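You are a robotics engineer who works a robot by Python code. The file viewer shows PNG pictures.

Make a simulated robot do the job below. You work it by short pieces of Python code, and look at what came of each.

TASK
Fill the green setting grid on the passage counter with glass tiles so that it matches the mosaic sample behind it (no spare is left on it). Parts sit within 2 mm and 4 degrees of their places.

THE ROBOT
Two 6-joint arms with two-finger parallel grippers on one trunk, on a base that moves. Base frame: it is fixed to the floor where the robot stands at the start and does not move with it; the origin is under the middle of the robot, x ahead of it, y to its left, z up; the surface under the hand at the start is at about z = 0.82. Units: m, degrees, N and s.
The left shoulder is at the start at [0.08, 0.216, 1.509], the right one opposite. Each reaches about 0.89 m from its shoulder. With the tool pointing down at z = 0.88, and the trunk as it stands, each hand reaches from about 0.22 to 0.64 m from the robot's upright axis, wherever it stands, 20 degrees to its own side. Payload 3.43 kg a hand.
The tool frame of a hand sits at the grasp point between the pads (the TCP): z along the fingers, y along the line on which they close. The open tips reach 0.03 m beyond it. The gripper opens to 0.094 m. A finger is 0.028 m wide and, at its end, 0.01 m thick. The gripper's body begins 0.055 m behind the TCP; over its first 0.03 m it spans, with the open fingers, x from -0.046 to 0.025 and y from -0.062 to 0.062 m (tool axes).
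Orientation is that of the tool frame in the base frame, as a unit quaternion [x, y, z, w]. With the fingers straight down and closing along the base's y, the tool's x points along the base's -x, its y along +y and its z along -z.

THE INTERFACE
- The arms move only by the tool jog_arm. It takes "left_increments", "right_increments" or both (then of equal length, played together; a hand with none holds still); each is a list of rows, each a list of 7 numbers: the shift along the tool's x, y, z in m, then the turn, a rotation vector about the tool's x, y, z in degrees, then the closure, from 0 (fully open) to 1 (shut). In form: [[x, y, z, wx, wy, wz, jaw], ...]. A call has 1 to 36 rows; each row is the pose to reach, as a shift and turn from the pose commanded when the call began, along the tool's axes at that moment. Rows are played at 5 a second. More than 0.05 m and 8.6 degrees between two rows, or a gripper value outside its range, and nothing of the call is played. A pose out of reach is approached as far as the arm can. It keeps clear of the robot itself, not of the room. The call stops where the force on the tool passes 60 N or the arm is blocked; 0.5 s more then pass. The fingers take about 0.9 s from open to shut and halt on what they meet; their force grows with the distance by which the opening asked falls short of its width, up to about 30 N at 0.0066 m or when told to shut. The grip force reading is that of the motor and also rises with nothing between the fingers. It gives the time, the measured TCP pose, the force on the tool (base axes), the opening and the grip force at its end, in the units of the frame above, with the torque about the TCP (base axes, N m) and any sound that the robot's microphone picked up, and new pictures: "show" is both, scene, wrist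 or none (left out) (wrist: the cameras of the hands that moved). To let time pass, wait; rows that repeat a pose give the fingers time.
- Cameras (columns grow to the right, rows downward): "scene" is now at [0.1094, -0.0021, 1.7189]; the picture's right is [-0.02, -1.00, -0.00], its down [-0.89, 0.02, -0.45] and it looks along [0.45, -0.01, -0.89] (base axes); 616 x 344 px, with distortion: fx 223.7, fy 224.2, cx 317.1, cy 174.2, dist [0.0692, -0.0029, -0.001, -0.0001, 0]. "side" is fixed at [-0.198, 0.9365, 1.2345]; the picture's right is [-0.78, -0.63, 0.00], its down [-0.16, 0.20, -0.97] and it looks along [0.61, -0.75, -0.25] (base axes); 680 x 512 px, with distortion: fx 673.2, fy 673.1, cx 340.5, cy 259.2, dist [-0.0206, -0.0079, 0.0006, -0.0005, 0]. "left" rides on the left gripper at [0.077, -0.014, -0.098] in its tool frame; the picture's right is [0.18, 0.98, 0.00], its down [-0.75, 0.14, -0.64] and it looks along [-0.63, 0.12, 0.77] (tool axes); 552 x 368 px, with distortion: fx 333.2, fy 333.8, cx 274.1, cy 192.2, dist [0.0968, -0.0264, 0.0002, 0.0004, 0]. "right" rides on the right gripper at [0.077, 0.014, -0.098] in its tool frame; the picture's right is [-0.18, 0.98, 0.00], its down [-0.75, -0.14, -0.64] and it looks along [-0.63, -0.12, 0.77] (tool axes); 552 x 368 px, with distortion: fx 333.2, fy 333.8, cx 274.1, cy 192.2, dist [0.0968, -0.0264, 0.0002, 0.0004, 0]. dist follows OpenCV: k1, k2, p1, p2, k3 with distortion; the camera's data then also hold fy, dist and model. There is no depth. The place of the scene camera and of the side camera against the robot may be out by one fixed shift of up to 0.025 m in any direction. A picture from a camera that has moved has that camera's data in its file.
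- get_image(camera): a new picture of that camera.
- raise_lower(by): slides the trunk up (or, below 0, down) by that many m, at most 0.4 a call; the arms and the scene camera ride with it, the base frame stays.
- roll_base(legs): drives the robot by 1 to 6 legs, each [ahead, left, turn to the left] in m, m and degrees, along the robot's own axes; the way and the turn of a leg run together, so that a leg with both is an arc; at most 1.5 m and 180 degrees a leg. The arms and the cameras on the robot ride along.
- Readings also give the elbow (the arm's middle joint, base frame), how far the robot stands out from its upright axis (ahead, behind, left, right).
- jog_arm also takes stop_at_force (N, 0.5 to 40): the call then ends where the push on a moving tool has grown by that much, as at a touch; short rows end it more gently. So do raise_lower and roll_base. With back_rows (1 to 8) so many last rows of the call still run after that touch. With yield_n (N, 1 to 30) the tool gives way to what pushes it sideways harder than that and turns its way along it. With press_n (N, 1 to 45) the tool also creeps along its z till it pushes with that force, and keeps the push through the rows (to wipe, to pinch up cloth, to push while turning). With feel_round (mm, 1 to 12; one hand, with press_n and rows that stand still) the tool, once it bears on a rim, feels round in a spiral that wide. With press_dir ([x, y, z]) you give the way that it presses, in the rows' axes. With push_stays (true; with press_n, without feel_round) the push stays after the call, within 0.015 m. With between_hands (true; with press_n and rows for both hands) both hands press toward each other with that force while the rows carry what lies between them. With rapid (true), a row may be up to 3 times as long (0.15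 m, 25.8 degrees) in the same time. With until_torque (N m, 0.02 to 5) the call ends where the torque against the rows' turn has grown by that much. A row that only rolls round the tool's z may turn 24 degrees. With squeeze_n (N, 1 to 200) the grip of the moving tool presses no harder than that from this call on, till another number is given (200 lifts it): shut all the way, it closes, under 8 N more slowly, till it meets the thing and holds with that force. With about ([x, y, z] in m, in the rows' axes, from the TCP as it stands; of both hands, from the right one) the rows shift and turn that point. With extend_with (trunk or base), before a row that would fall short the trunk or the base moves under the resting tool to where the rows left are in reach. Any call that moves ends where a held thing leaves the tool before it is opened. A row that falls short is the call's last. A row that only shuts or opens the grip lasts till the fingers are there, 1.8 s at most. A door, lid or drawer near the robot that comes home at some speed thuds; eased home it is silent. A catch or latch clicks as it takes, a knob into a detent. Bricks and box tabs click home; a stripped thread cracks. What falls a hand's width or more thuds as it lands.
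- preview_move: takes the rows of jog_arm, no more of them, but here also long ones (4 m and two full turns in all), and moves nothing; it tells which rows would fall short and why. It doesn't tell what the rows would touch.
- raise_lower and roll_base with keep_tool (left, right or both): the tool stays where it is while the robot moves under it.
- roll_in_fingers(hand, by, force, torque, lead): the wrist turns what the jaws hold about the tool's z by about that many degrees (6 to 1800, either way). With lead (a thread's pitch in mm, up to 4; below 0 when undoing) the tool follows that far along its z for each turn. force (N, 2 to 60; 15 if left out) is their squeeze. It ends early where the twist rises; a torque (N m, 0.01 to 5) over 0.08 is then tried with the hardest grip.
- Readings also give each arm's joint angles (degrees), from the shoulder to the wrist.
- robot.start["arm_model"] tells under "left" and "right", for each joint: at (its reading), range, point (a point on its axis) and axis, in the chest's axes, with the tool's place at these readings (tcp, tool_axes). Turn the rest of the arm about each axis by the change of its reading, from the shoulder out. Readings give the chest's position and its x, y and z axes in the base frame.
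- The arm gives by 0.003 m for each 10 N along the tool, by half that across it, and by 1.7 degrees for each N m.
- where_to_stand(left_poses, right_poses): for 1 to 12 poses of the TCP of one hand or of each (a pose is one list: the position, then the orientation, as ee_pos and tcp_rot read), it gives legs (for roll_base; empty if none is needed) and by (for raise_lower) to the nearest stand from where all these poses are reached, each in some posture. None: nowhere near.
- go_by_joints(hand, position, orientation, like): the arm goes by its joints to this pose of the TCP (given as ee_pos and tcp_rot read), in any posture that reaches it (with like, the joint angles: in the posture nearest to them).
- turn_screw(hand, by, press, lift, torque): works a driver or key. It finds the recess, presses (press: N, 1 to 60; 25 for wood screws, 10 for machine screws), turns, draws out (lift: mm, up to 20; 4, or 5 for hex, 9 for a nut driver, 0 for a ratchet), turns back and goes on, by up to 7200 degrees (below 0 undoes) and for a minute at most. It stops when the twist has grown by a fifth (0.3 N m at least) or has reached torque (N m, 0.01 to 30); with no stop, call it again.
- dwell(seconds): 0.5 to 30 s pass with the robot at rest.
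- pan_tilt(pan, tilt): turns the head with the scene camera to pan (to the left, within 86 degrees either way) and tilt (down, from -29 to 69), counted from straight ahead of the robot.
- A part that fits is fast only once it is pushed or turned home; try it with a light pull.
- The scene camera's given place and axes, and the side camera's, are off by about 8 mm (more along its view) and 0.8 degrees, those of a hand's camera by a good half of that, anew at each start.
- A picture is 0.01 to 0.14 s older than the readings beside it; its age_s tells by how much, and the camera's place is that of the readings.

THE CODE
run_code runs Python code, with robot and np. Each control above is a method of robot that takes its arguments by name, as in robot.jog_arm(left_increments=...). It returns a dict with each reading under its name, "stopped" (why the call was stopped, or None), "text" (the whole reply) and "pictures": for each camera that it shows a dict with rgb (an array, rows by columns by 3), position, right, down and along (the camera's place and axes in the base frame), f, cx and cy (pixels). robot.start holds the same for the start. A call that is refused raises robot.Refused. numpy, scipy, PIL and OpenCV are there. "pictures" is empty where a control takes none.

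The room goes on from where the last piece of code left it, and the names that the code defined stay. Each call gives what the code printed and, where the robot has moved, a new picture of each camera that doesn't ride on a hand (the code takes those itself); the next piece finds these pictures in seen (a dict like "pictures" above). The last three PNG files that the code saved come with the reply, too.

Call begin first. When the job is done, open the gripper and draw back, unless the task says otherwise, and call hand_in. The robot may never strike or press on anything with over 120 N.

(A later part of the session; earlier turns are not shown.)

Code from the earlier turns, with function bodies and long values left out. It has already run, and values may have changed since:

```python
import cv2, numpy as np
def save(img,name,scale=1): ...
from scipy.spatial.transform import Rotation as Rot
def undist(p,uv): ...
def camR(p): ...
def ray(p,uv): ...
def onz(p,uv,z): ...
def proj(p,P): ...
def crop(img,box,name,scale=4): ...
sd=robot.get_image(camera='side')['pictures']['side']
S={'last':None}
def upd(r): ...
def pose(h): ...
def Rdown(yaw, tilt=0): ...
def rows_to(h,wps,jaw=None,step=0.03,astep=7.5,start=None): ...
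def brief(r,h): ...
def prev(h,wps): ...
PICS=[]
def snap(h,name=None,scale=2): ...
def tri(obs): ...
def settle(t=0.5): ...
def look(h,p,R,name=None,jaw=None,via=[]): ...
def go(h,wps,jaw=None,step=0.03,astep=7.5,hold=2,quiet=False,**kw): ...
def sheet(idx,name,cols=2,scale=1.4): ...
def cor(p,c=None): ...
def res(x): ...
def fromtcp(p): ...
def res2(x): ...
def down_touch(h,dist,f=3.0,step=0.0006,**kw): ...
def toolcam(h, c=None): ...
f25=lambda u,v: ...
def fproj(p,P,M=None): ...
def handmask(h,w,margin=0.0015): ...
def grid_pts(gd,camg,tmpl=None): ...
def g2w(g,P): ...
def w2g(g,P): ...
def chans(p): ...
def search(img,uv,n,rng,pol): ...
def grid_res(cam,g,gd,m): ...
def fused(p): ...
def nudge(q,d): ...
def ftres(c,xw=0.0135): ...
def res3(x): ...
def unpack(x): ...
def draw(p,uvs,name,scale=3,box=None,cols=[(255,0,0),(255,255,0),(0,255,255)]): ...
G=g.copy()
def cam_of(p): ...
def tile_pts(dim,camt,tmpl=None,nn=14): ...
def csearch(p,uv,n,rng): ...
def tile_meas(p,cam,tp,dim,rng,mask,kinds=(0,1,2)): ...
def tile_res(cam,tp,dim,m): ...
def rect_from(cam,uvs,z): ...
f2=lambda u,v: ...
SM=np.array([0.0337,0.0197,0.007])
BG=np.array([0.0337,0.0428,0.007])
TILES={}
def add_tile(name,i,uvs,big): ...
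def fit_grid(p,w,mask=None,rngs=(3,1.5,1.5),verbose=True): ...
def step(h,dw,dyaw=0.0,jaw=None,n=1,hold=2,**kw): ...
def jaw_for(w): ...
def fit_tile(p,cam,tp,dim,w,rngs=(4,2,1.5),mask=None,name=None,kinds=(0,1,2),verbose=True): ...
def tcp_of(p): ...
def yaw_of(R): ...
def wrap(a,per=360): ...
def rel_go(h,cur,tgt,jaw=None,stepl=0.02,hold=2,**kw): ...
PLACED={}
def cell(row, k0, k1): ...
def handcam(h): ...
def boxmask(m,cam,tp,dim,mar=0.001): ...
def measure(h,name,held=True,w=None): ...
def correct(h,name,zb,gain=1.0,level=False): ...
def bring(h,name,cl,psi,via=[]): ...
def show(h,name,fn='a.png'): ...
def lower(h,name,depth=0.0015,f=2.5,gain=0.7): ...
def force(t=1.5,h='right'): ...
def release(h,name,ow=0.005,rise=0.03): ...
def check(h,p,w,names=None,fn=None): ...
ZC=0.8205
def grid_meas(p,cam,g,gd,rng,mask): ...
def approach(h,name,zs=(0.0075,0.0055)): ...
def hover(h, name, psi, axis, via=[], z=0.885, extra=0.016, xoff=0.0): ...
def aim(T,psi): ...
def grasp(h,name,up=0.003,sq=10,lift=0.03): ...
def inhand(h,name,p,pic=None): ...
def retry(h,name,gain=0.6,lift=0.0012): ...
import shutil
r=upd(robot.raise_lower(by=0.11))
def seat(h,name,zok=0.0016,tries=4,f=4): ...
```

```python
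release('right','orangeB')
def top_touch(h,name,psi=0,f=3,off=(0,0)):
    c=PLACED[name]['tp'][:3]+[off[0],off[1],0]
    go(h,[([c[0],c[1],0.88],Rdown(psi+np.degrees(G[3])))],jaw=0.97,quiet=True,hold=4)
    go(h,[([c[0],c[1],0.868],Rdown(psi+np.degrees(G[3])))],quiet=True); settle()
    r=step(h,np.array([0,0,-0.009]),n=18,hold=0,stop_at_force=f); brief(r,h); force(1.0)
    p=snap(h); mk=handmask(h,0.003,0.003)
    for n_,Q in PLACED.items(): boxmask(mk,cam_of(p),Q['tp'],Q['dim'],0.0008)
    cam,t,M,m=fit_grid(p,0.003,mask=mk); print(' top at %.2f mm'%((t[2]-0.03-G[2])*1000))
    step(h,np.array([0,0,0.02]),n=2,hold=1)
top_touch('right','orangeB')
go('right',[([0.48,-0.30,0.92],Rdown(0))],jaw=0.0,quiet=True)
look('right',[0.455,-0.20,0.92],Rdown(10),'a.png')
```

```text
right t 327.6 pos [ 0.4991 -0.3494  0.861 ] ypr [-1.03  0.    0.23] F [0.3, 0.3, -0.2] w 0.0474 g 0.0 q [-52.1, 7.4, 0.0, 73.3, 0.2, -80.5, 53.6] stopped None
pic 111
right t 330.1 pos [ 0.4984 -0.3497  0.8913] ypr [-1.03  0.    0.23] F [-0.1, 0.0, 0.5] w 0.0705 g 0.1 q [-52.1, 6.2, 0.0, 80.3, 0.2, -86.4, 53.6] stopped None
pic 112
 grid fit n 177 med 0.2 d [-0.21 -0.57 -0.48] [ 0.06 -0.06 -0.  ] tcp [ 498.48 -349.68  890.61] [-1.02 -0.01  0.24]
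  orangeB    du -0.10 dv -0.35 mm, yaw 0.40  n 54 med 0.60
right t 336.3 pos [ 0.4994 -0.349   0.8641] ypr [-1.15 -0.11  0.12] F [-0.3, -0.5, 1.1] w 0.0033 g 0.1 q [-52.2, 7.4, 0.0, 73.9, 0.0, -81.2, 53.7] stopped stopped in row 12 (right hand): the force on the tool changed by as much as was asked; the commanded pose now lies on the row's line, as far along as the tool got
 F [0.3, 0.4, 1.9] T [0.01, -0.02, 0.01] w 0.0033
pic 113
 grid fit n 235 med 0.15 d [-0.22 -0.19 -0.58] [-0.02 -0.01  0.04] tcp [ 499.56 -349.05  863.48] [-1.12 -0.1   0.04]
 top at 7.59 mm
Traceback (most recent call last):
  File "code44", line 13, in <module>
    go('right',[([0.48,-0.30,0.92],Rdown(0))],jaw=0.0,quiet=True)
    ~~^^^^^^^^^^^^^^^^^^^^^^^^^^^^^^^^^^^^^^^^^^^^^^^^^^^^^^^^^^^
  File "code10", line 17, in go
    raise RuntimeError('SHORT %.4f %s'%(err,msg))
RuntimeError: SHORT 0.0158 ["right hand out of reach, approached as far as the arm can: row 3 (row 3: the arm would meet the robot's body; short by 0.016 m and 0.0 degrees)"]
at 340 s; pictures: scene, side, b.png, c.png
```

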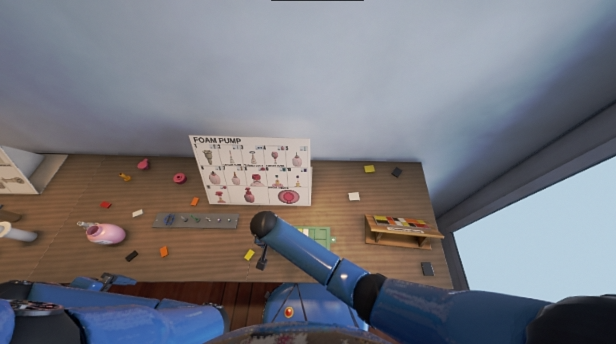

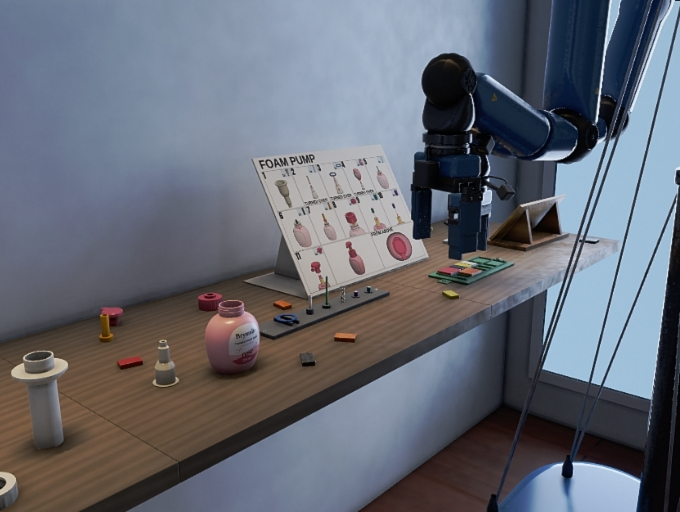

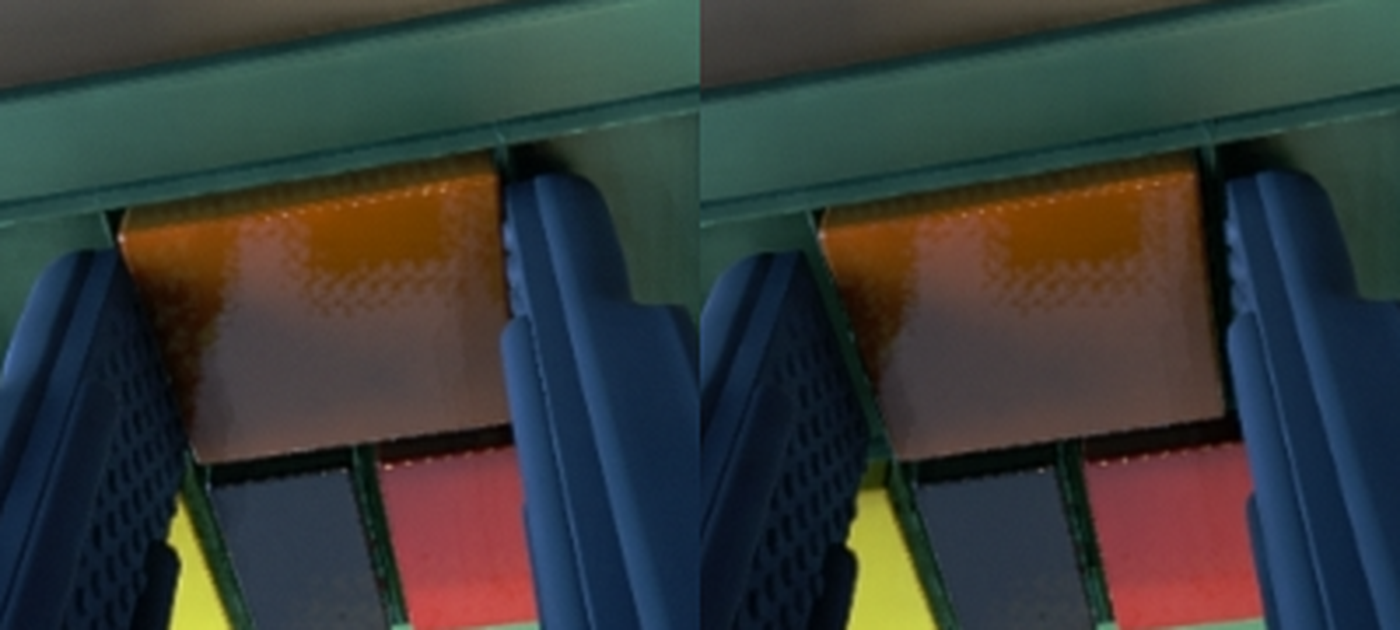

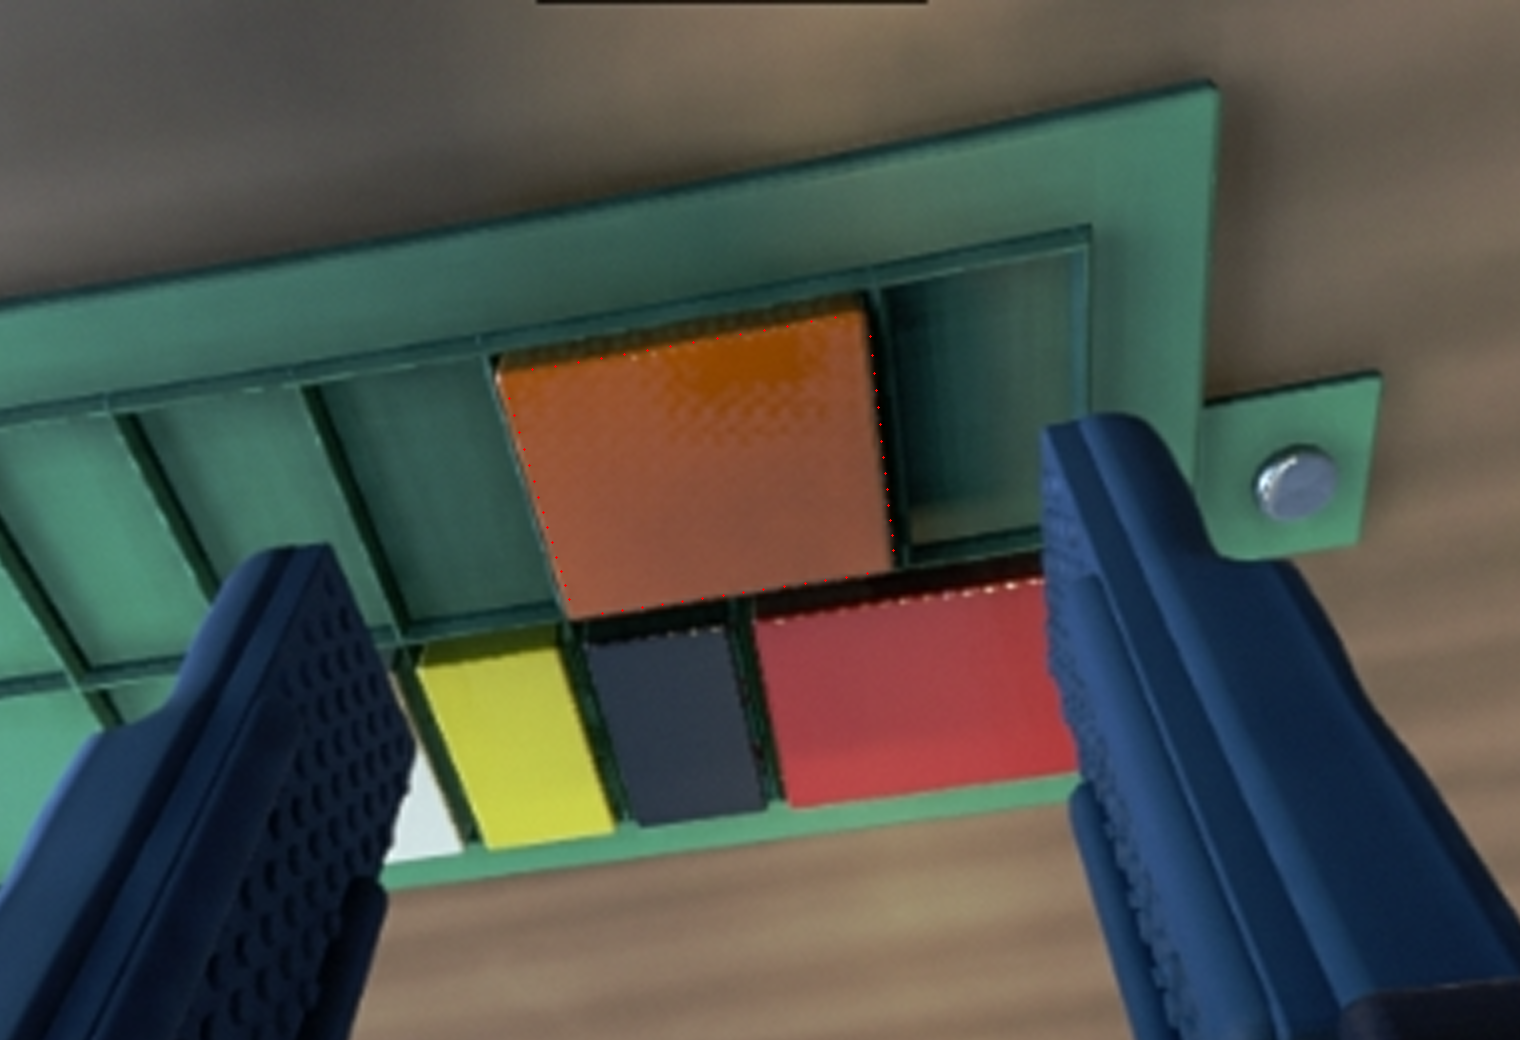

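```python
def drive(x,y):
    bx,by,bh=S['last']['robot x, y, heading']
    d=Rot.from_euler('z',-bh,degrees=True).apply([x-bx,y-by,0])
    r=upd(robot.roll_base(legs=[[float(d[0]),float(d[1]),float(-bh if abs(bh)>0.6 else 0)]]))
    print('base',r['robot x, y, heading'],r['stopped']); brief(r,'right'); return r
go('right',[([0.51,-0.40,0.99],Rdown(0))],jaw=0.0)
drive(0.13,-0.22)
look('right',[0.455,-0.20,0.92],Rdown(10),'a.png')
```

```text
right t 341.3 pos [ 0.5111 -0.4006  0.9907] ypr [-0.23  0.11 -0.  ] F [-0.4, 0.3, 0.8] w 0.0936 g 0.0 q [-45.6, 1.1, 0.0, 104.2, 0.1, -105.5, 46.2] stopped None
base [0.1275, -0.2177, 0.4] None
right t 343.7 pos [ 0.4632 -0.1768  0.9904] ypr [-0.34  0.11 -0.  ] F [0.0, -0.2, 0.7] w 0.0936 g 0.1 q [-45.6, 1.2, 0.0, 104.2, 0.1, -105.5, 46.2] stopped None
right t 345.5 pos [ 0.4527 -0.1985  0.9195] ypr [ 9.87 -0.09 -0.24] F [-0.9, -0.3, -0.7] w 0.0936 g 0.2 q [-44.0, -2.9, 0.0, 96.1, -0.2, -93.2, 34.5] stopped None
pic 114
at 345 s; pictures: scene, side, a.png
```

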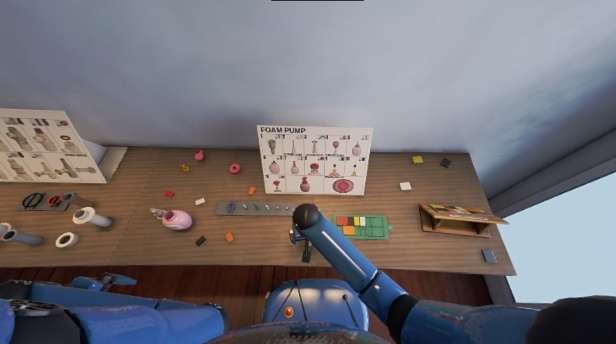

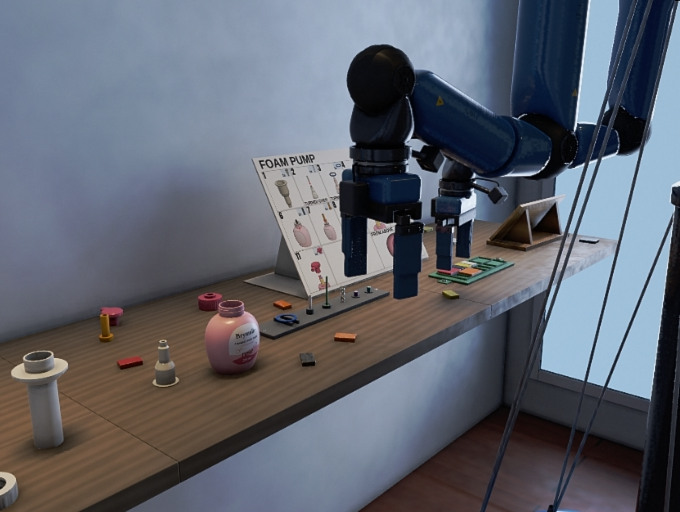

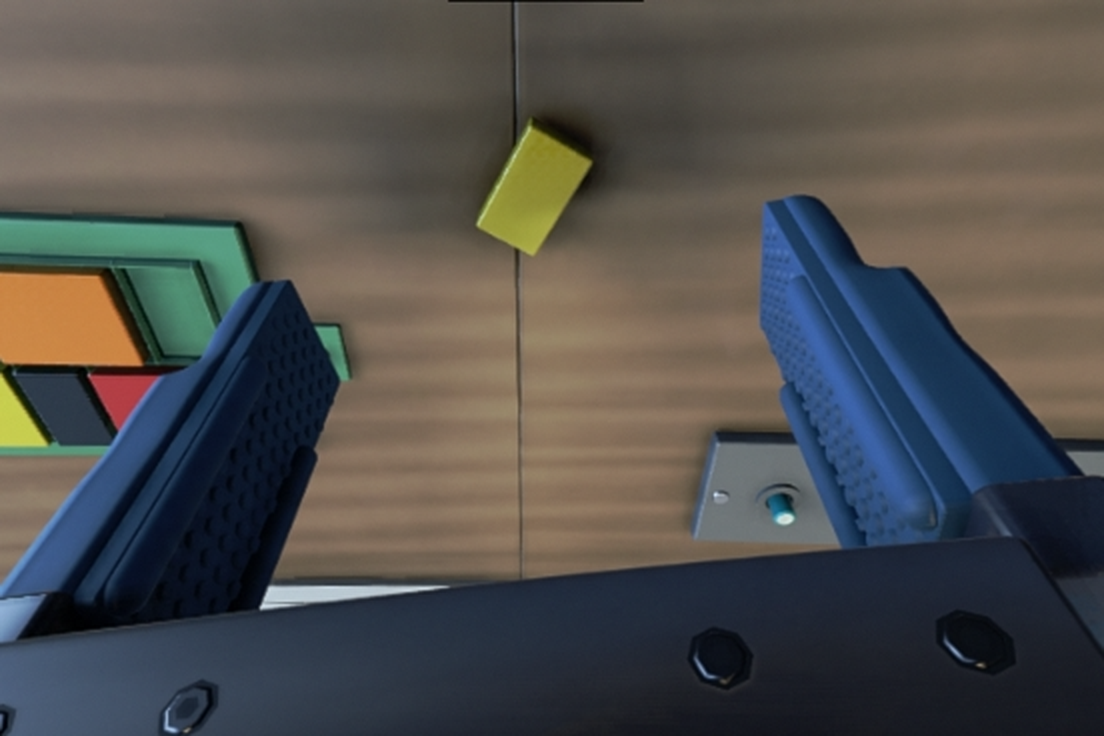

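```python
def add_tile(name,i,uvs,big):
    p=PICS[i];cam=cam_of(p); dim=BG if big else SM
    c_,a,b,yw=rect_from(cam,[f2(*q) for q in uvs],ZC+0.007)
    if (a>b)==big: a,b,yw=b,a,yw+np.pi/2
    yw=(yw+np.pi/2)%np.pi-np.pi/2
    print(name,'size by corners %.1f x %.1f'%(a*1000,b*1000))
    tp,m=fit_tile(p,cam,np.r_[c_[:2],ZC,yw],dim,0.094,rngs=(2.5,1.5))
    TILES[name]=dict(tp=tp,dim=dim)
add_tile('yellowS2',114,[(532,125),(592,162),(534,255),(476,226)],False)
hover('right','yellowS2',-30,1)
grasp('right','yellowS2',up=0.0048)
```

```text
yellowS2 size by corners 33.4 x 19.4
 tile fit n 44 med 0.17 pose [ 0.4586 -0.1999  0.8205] -30.44 moved [ 0.28 -0.02] -0.31
pic 115
 tile fit n 64 med 0.12 pose [ 0.4579 -0.1993  0.8205] -30.19 moved [-0.65  0.58] 0.25
right t 349.7 pos [ 0.4569 -0.199   0.8648] ypr [-2.991e+01 -2.000e-02  3.600e-01] F [-0.9, 0.0, -1.3] w 0.0358 g 0.0 q [-43.3, -1.6, 0.0, 84.7, 0.1, -82.8, 73.7] stopped None
pic 116
 tile fit n 65 med 0.44 pose [ 0.4588 -0.1995  0.8205] -30.07 moved [ 0.85 -0.18] 0.12
 offset mm [ 1.47 -0.61] dyaw -0.14
right t 354.4 pos [ 0.459  -0.2004  0.8507] ypr [-29.91   0.06   0.22] F [-1.0, -0.4, 1.6] w 0.0359 g 0.6 q [-43.0, -0.6, 0.0, 80.9, 0.1, -80.1, 73.3] stopped stopped in row 18 (right hand): the force on the tool changed by as much as was asked; the commanded pose now lies on the row's line, as far along as the tool got
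right t 356.1 pos [ 0.4573 -0.2005  0.8539] ypr [-2.991e+01 -2.000e-02  3.600e-01] F [0.1, -0.1, 0.3] w 0.0357 g 0.1 q [-43.0, -1.1, 0.0, 82.3, 0.1, -80.9, 73.3] stopped None
pic 117
 tile fit n 63 med 0.44 pose [ 0.4576 -0.2002  0.8205] -30.13 moved [-1.2  -0.71] -0.06
right t 359.4 pos [ 0.4596 -0.1998  0.8543] ypr [-29.91   0.06   0.22] F [-0.4, -0.4, -0.7] w 0.0196 g 7.9 q [-43.0, -1.0, 0.0, 82.1, 0.1, -81.0, 73.3] stopped None
pic 118
right t 361.3 pos [ 0.4596 -0.1998  0.8847] ypr [-29.91   0.06   0.22] F [-0.9, 0.0, -0.2] w 0.0196 g 8.7 q [-43.0, -2.1, 0.0, 89.0, 0.1, -86.7, 73.3] stopped None
pic 119
 in hand x 0.17 yaw -0.15 n 34 {0: (8, 0.6), 1: (15, 0.11), 2: (11, 1.95)}
 in hand x 0.17 yaw -0.15 n 34 {0: (8, 0.6), 1: (15, 0.11), 2: (11, 1.95)}
at 361 s; pictures: scene, side, a.png, b.png
```

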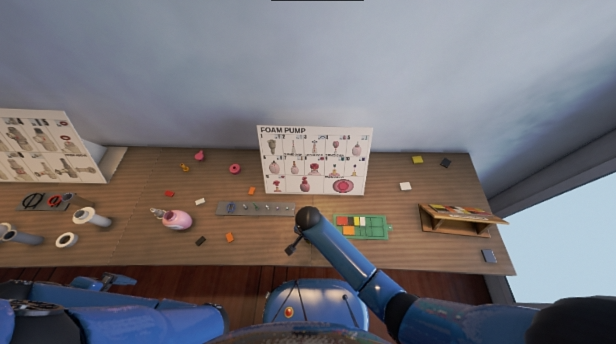

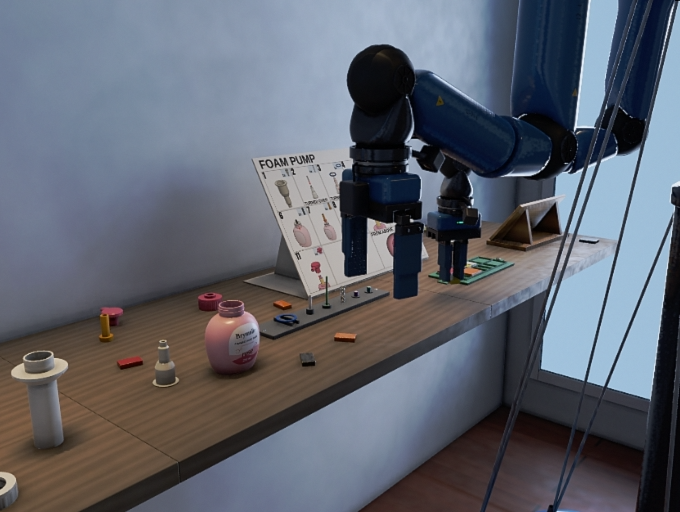

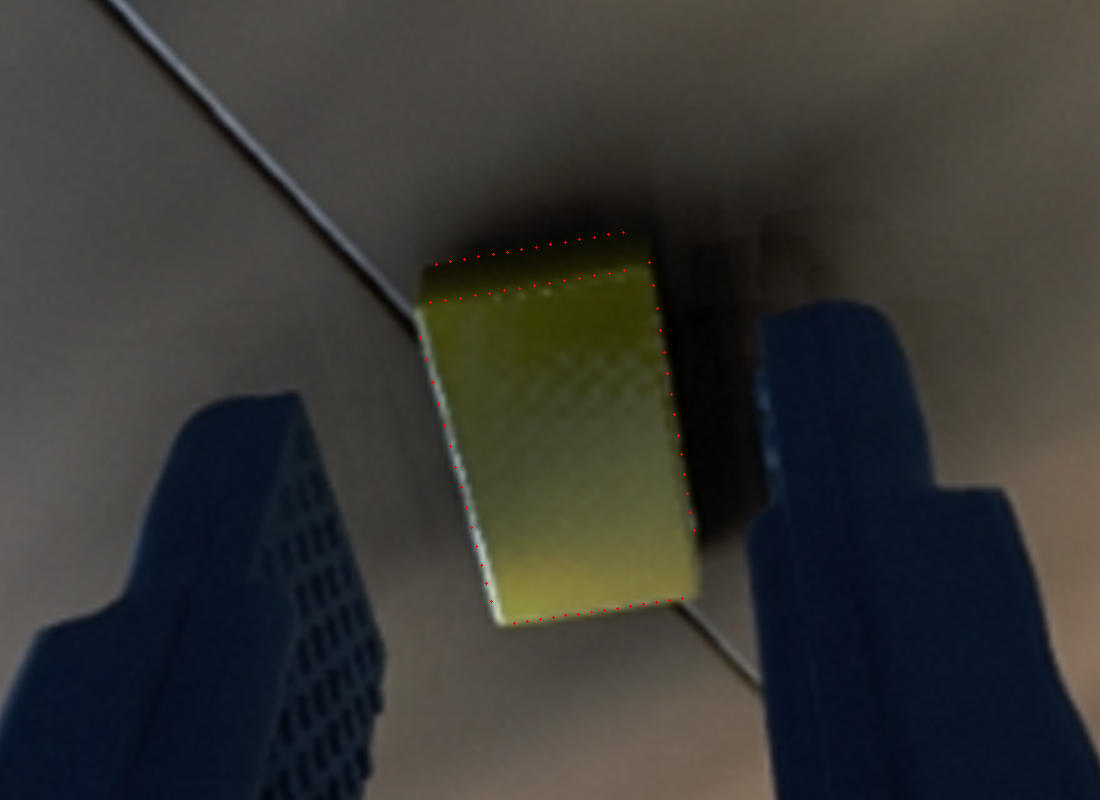

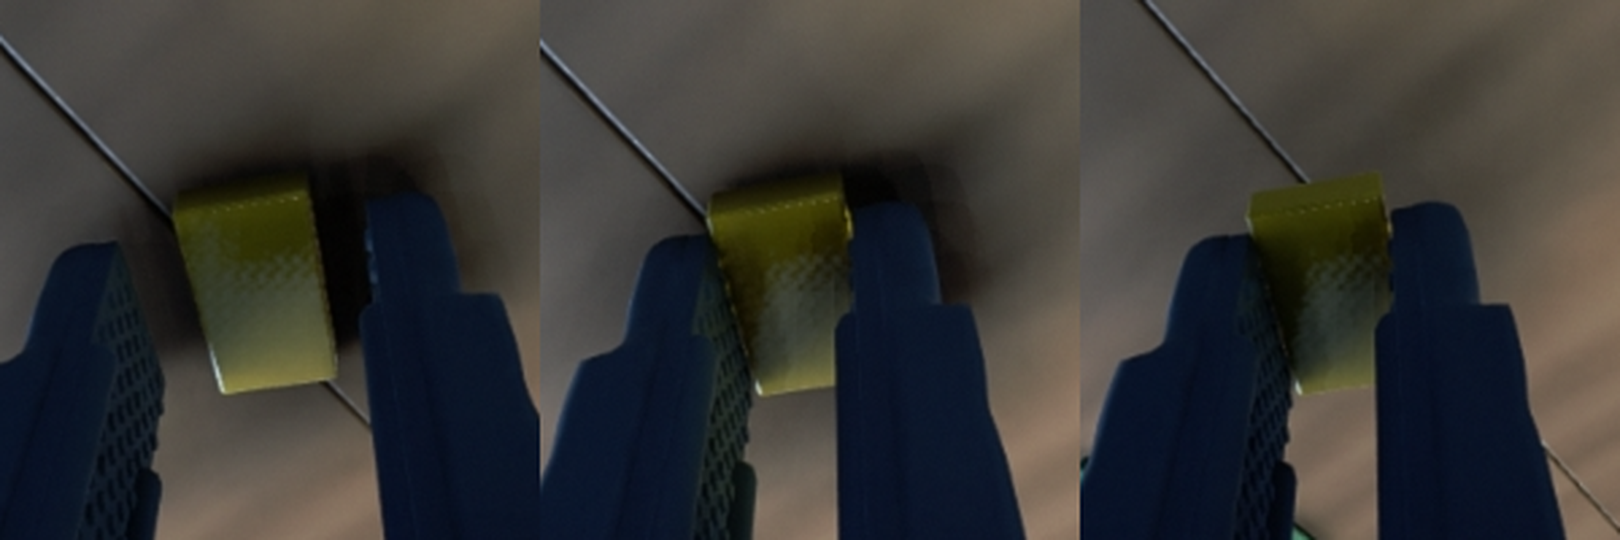

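```python
bring('right','yellowS2',(-1,7,8),0)
approach('right','yellowS2')
print(seat('right','yellowS2',zok=0.0034,tries=2,f=3))
```

```text
in hand x 0.17 yaw -0.15 n 34 {0: (8, 0.6), 1: (15, 0.11), 2: (11, 1.95)}
right t 364.7 pos [ 0.5004 -0.3153  0.8754] ypr [-1.03 -0.11  0.  ] F [-0.3, -0.4, -0.5] w 0.0196 g 8.1 q [-22.1, -6.1, 0.0, 91.4, -0.1, -85.2, 23.6] stopped None
pic 120
 in hand x 0.27 yaw -0.12 n 38 {0: (10, 0.16), 1: (15, 1.0), 2: (13, 1.64)}
pic 121
 err mm [ 1.19 -1.31 14.74] yaw 0.06 tilt [-0.15 -0.05] grid n 175 med 0.17 d [-0.7 -0.1 -0.6]
pic 122
 err mm [-0.24  1.18 10.15] yaw 0.01 tilt [-0.13 -0.07] grid n 166 med 0.15 d [ 0.2 -0.8 -0.1]
pic 123
 err mm [-0.09  0.2   6.73] yaw 0.05 tilt [-0.09 -0.05] grid n 154 med 0.16 d [-0.7 -0.1 -0.4]
pic 124
 err mm [0.02 0.37 6.32] yaw 0.03 tilt [-0.13 -0.01] grid n 153 med 0.17 d [-0.6 -0.4 -0.3]
right t 370.6 pos [ 0.4994 -0.3142  0.8644] ypr [-1.15 -0.11  0.  ] F [0.1, -0.1, 0.7] w 0.0196 g 7.9 q [-22.2, -5.7, 0.0, 88.8, -0.1, -83.0, 23.8] stopped stopped in row 9 (right hand): the force on the tool changed by as much as was asked; the commanded pose now lies on the row's line, as far along as the tool got
right t 371.2 pos [ 0.4994 -0.3142  0.8644] ypr [-1.03 -0.11  0.  ] F [-0.4, 0.5, 0.8] w 0.0196 g 8.4 q [-22.2, -5.7, 0.0, 88.8, -0.1, -83.0, 23.7] stopped None
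pic 125
 err mm [ 0.67 -0.67  2.51] yaw 0.06 tilt [-0.16 -0.06] grid n 151 med 0.20 d [-0.1  0.2 -0.6]
 F [-0.6, -0.2, 2.1] T [-0.02, 0.02, 0.0] w 0.0196
True
at 372 s; pictures: scene, side, a.png
```

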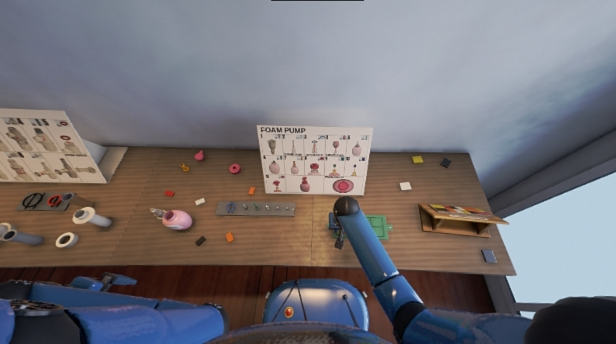

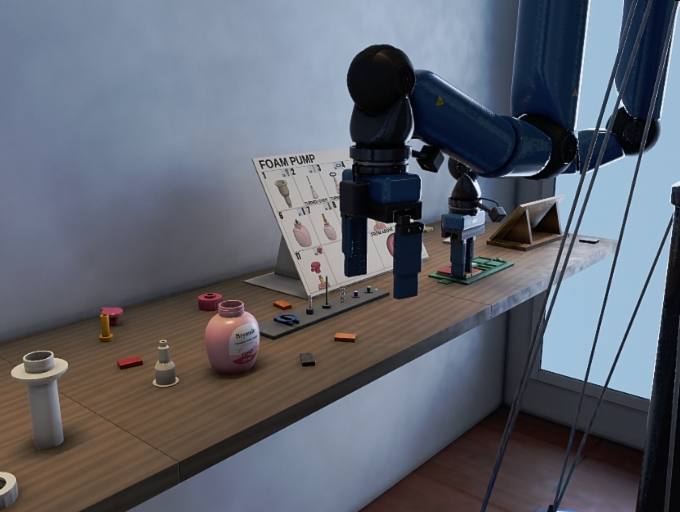

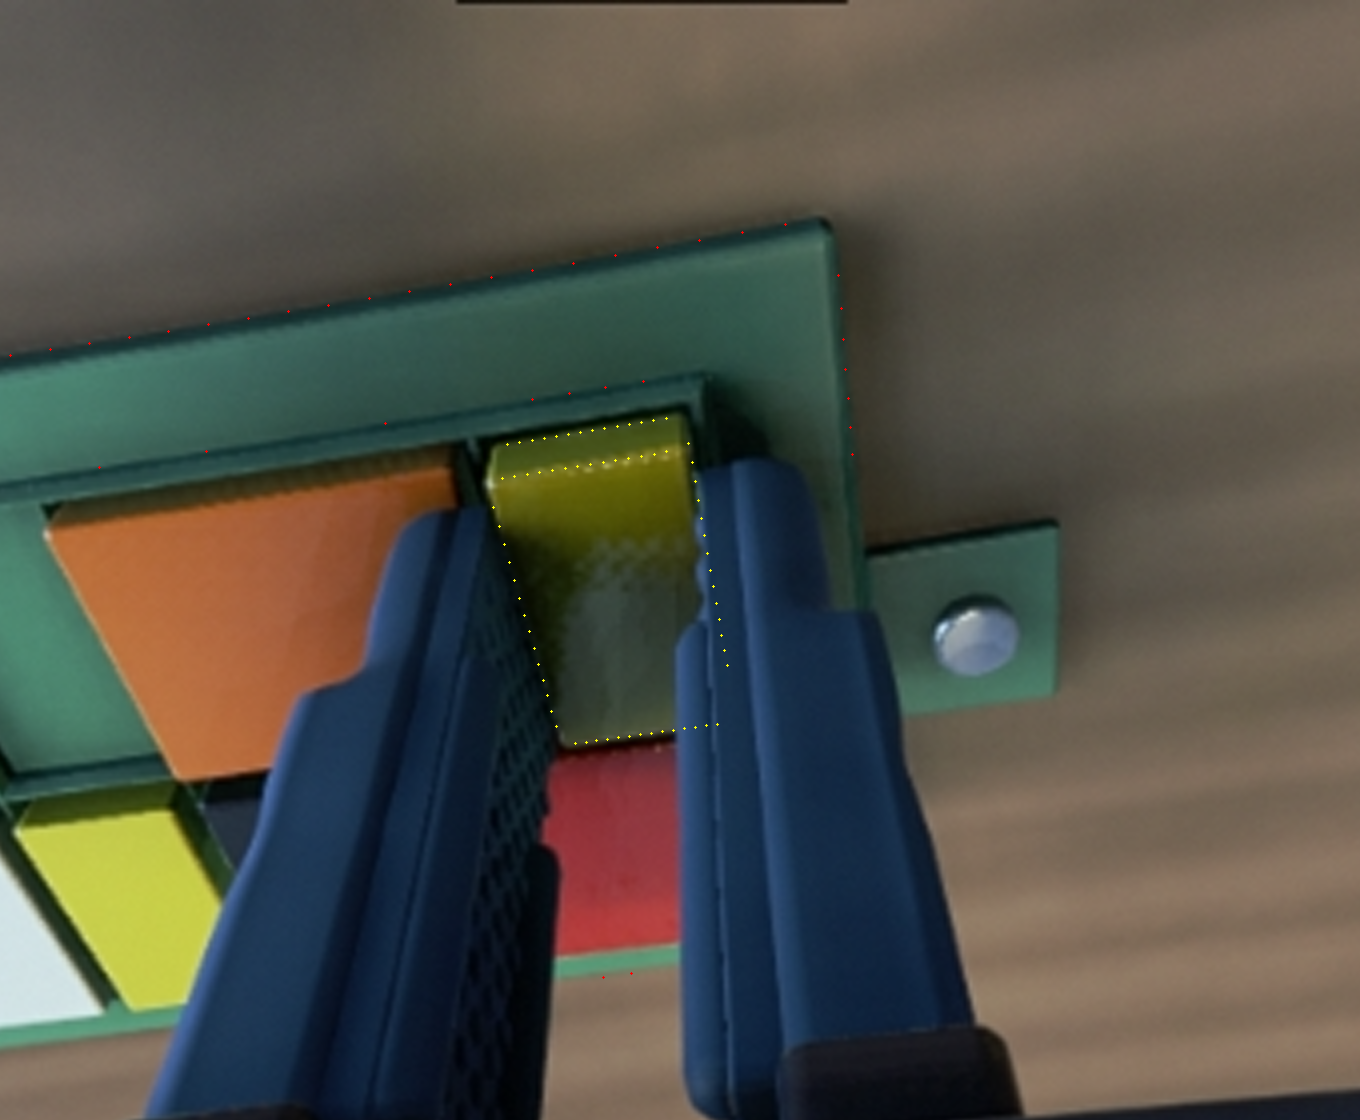

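```python
step('right',np.array([0,0,0.0003]),n=1,hold=0)
release('right','yellowS2')
```

```text
right t 375.2 pos [ 0.4989 -0.3142  0.8647] ypr [-1.03 -0.11  0.  ] F [-0.2, -0.3, 0.1] w 0.0246 g 0.2 q [-22.3, -5.8, 0.0, 88.9, -0.1, -83.1, 23.8] stopped None
pic 126
right t 377.9 pos [ 0.5002 -0.315   0.8943] ypr [-1.15  0.23 -0.  ] F [0.7, 0.2, -1.2] w 0.07 g 0.1 q [-22.2, -6.5, 0.0, 95.0, 0.0, -88.8, 23.7] stopped None
pic 127
 grid fit n 158 med 0.21 d [-0.93 -0.22 -0.64] [ 0.01 -0.05 -0.  ] tcp [ 500.24 -314.54  893.55] [-1.15  0.16 -0.06]
  yellowS2   du 0.45 dv -0.85 mm, yaw 0.60  n 42 med 0.33
at 378 s; pictures: scene, side, b.png, c.png
```

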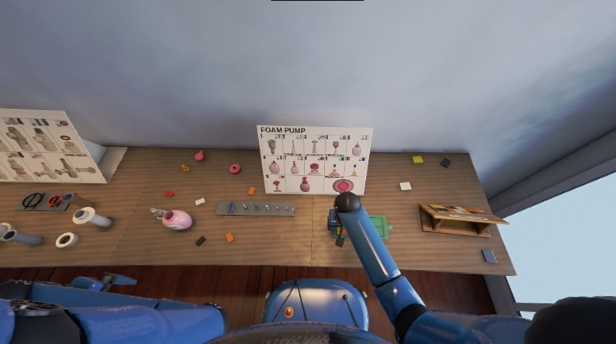

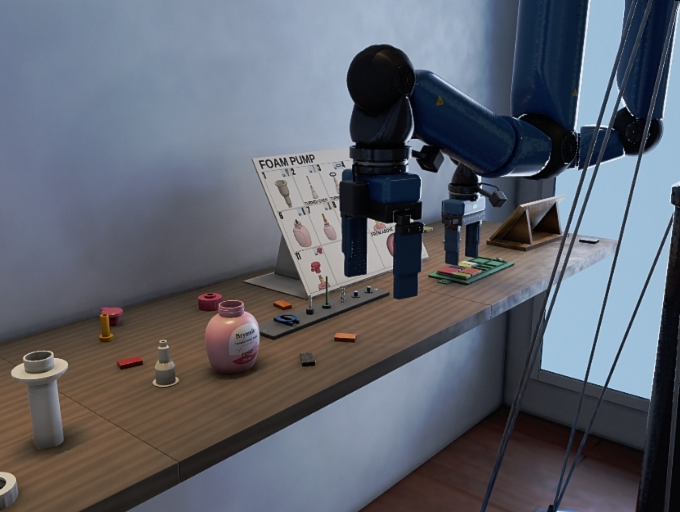

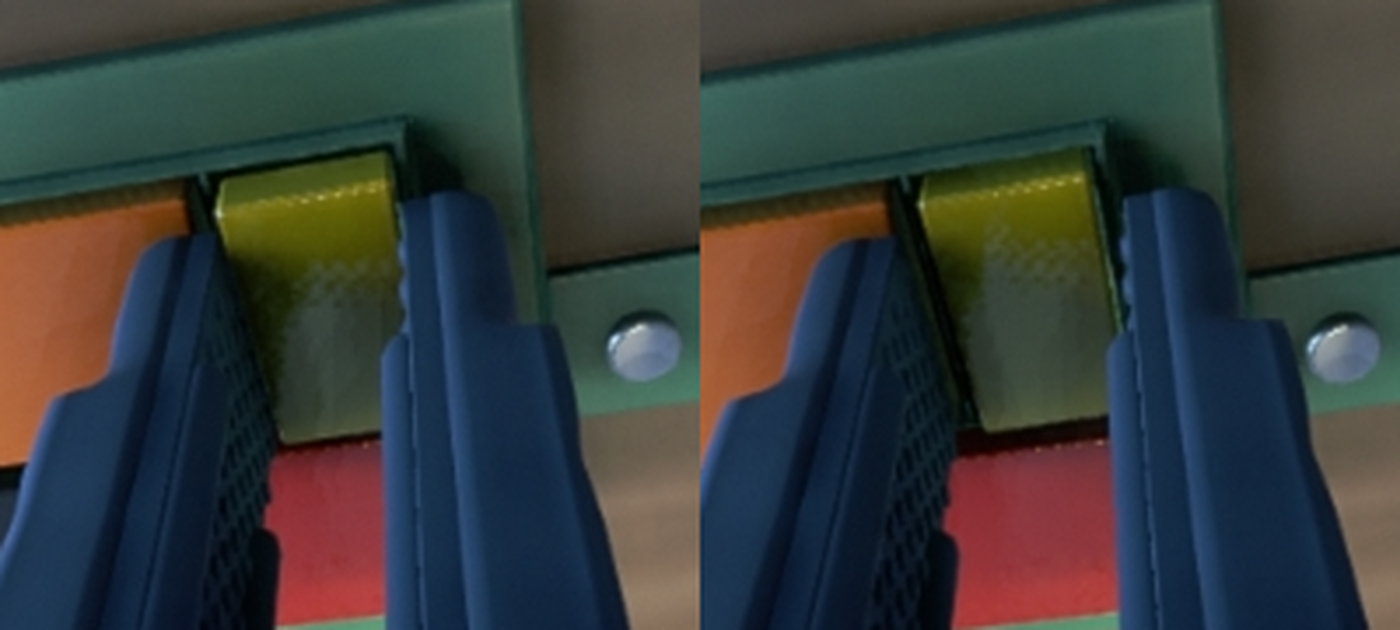

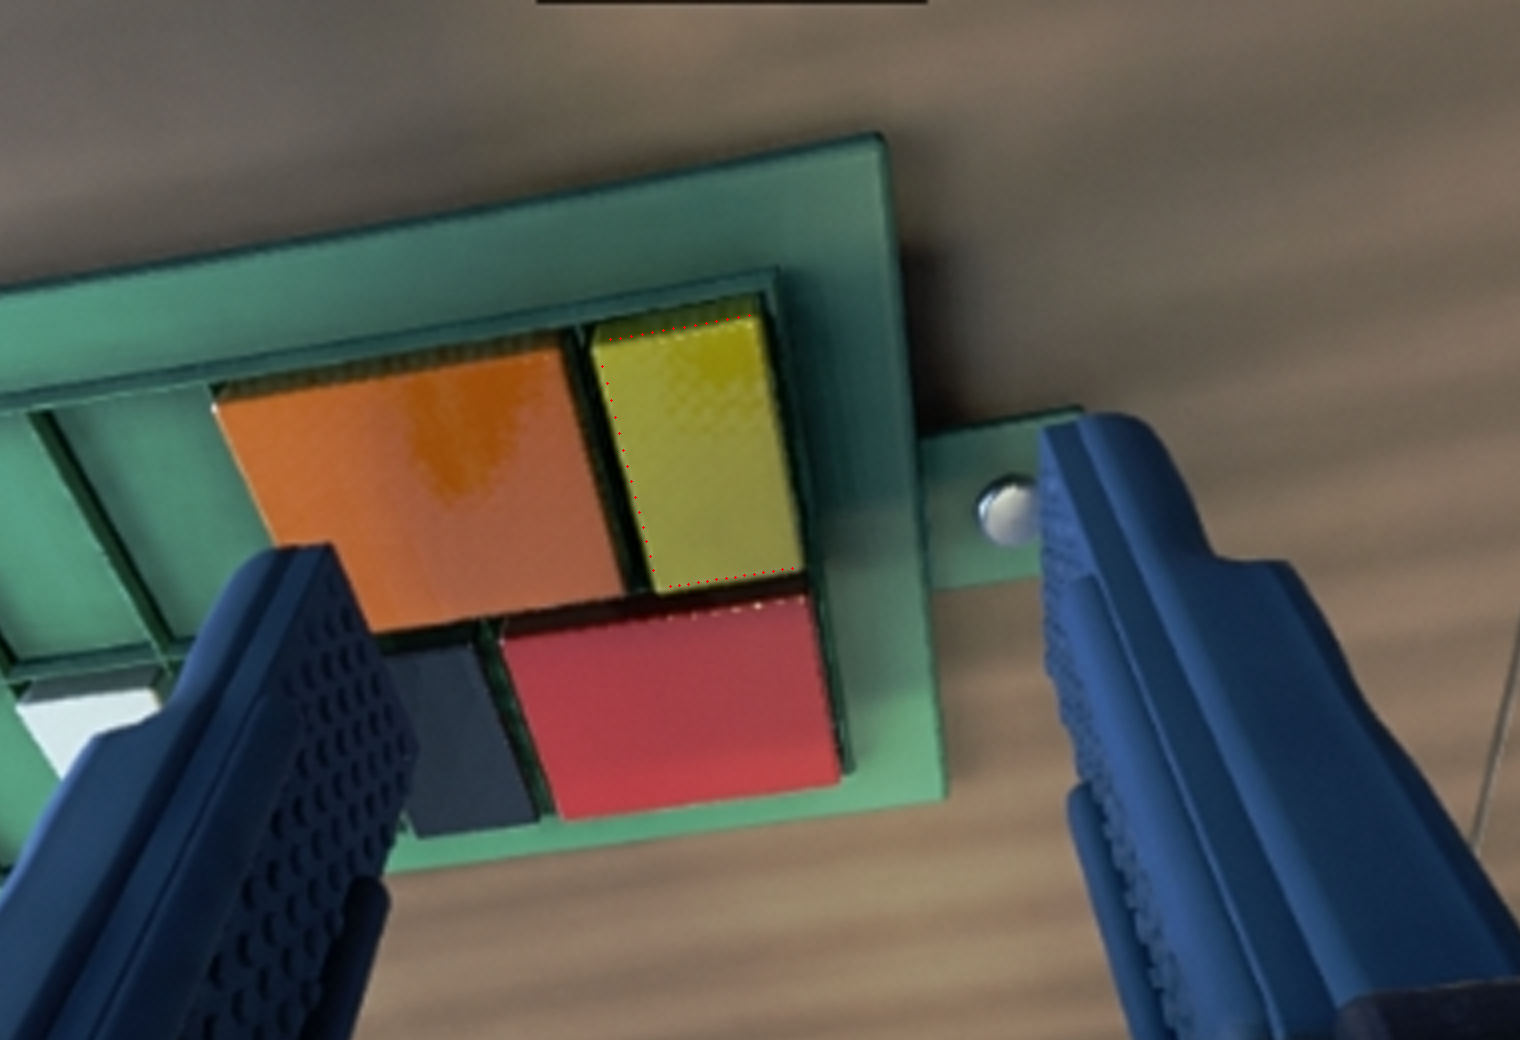

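```python
go('right',[([0.48,-0.30,1.02],Rdown(0))],jaw=0.0)
drive(0.13,0.17)
look('right',[0.47,0.14,1.02],Rdown(10),'a.png')
sc=snap('scene'); crop(sc['rgb'],(200,130,440,290),'b.png',5)
```

```text
right t 379.4 pos [ 0.4793 -0.298   1.018 ] ypr [ 0.   -0.11  0.  ] F [-0.5, 0.6, 0.2] w 0.0936 g 0.0 q [-26.6, -7.5, 0.0, 118.6, -0.1, -110.9, 27.0] stopped None
base [0.133, 0.1769, 0.6] None
right t 382.6 pos [0.4821 0.0969 1.0179] ypr [0. 0. 0.] F [-0.1, -0.1, 0.0] w 0.0936 g 0.1 q [-26.5, -7.5, 0.0, 118.5, -0.1, -110.9, 27.0] stopped None
right t 384.1 pos [0.4693 0.1424 1.0204] ypr [10.21 -0.1  -0.12] F [0.3, -0.6, 0.7] w 0.0936 g 0.1 q [-34.7, -5.5, 0.0, 117.1, -0.3, -111.5, 25.0] stopped None
pic 128
pic 129
at 384 s; pictures: scene, side, a.png, b.png
```

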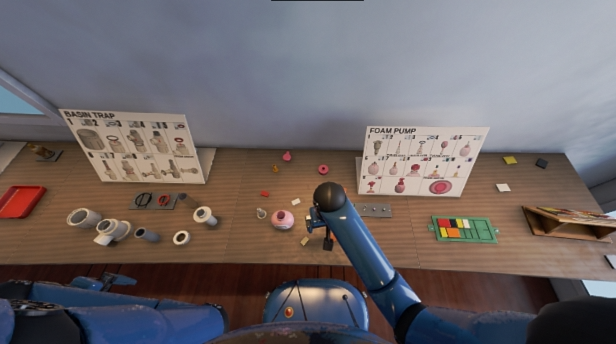

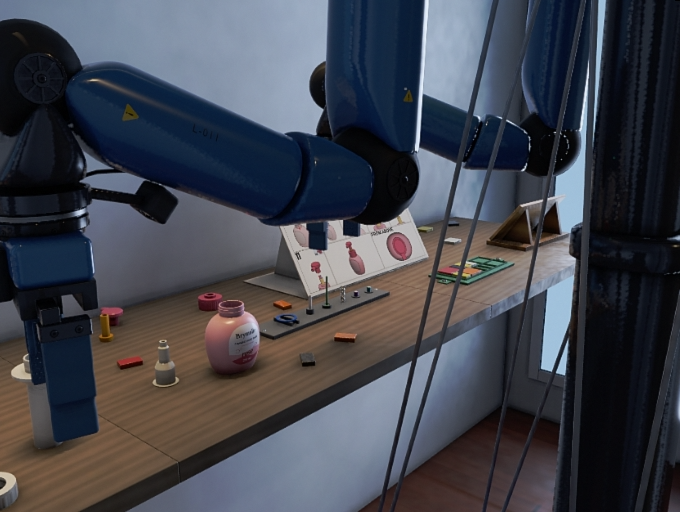

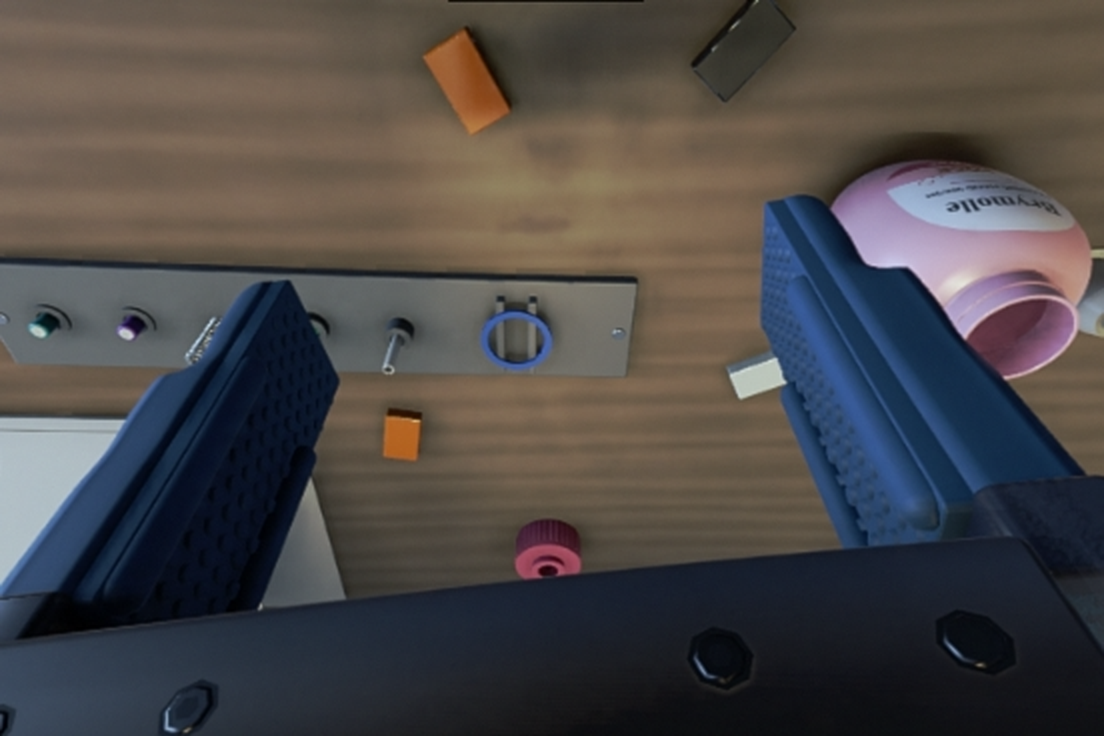

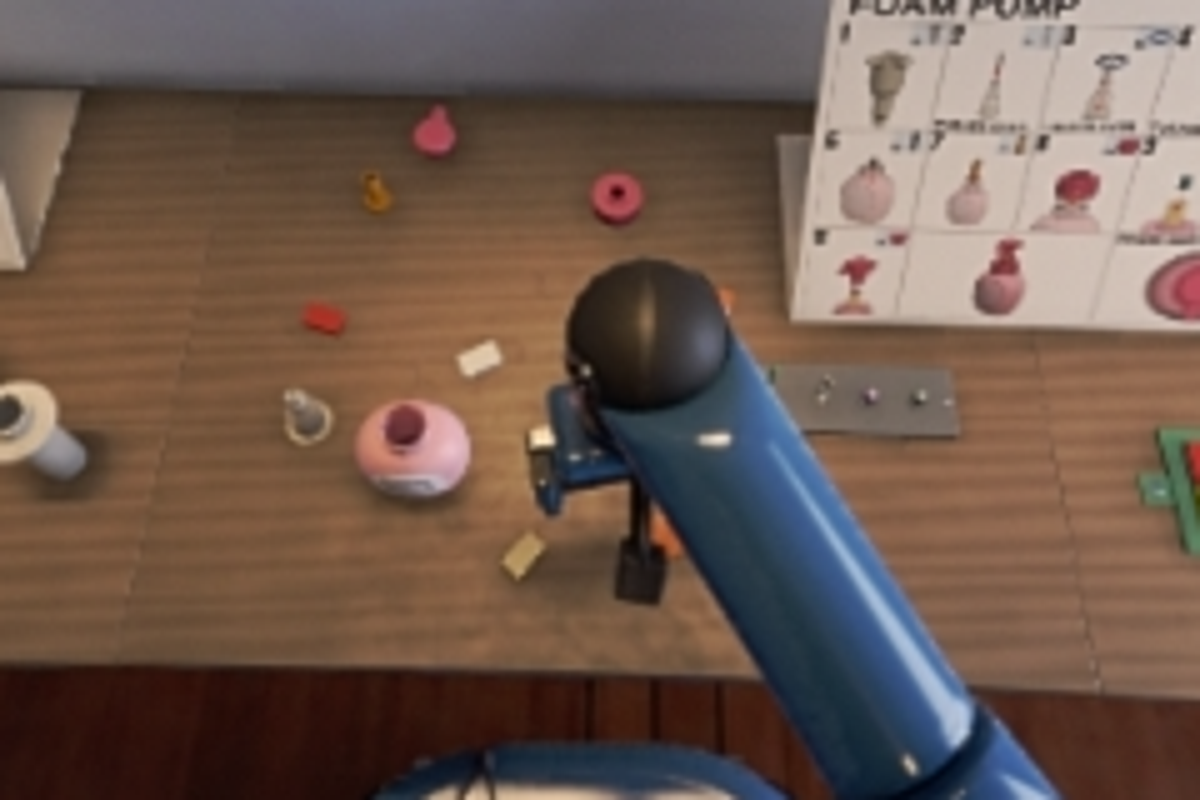

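```python
add_tile('orangeS1',128,[(424,57),(465,29),(510,110),(472,134)],False)
add_tile('orangeS2',128,[(386,419),(421,421),(417,460),(384,457)],False)
c128=cam_of(PICS[128]); print('black',onz(c128,[f2(693,68),f2(725,101),f2(795,29)],ZC+0.007).round(4))
print('neck',tri([(c128,f2(1012,325)),(PICS[2],f2(1008,262)),(sd,(231,303))]).round(3), 'neck side',tri([(PICS[129],(281,215)),(sd,(231,303))]).round(3))
print('cone top',tri([(PICS[129],(258.5,209.5)),(sd,(163,341)),(PICS[2],f2(1095,320))]).round(3),'cone foot',onz(PICS[129],(261.5,214),0.82).round(3))
print('green pin top',tri([(PICS[0],f2(413,242)),(PICS[2],f2(339,237)),(sd,(328,276)),(PICS[1],f2(350,232))]).round(3),'tube',tri([(c128,f2(389,369)),(sd,(310,296))]).round(3))
print('plate',onz(c128,[f2(637,282),f2(626,376)],0.824).round(3))
print('white',onz(PICS[129],(296,201.6),0.827).round(3),'red',onz(PICS[129],(265,193.6),0.827).round(3),'bottle sides',onz(PICS[129],[(271,220),(294,220),(283,229.5),(283,210)],0.87).round(3))
print('basin white',onz(PICS[129],[(213,222)],0.82).round(3),tri([(PICS[129],(202,212)),(sd,(38,355))]).round(3))
```

```text
orangeS1 size by corners 32.9 x 19.1
 tile fit n 40 med 0.5 pose [0.4746 0.1118 0.8205] 32.7 moved [ 1.36 -0.51] 2.4
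orangeS2 size by corners 32.2 x 19.8
 tile fit n 70 med 0.21 pose [0.6699 0.0568 0.8205] -10.78 moved [-1.14 -0.84] -4.83
black [[0.4674 0.2009 0.8275]
 [0.4797 0.2156 0.8275]
 [0.4548 0.2369 0.8275]]
neck [0.526 0.299 0.92 ] neck side [0.525 0.309 0.925]
cone top [0.568 0.402 0.88 ] cone foot [[0.573 0.415 0.82 ]]
green pin top [0.58  0.024 0.893] tube [0.582 0.067 0.864]
plate [[0.565 0.188 0.824]
 [0.625 0.187 0.824]]
white [[0.627 0.273 0.827]] red [[0.663 0.41  0.827]] bottle sides [[0.53  0.361 0.87 ]
 [0.531 0.272 0.87 ]
 [0.493 0.311 0.87 ]
 [0.572 0.318 0.87 ]]
basin white [[0.539 0.606 0.82 ]] [0.536 0.596 0.933]
at 384 s; pictures: none, as the robot has not moved
```

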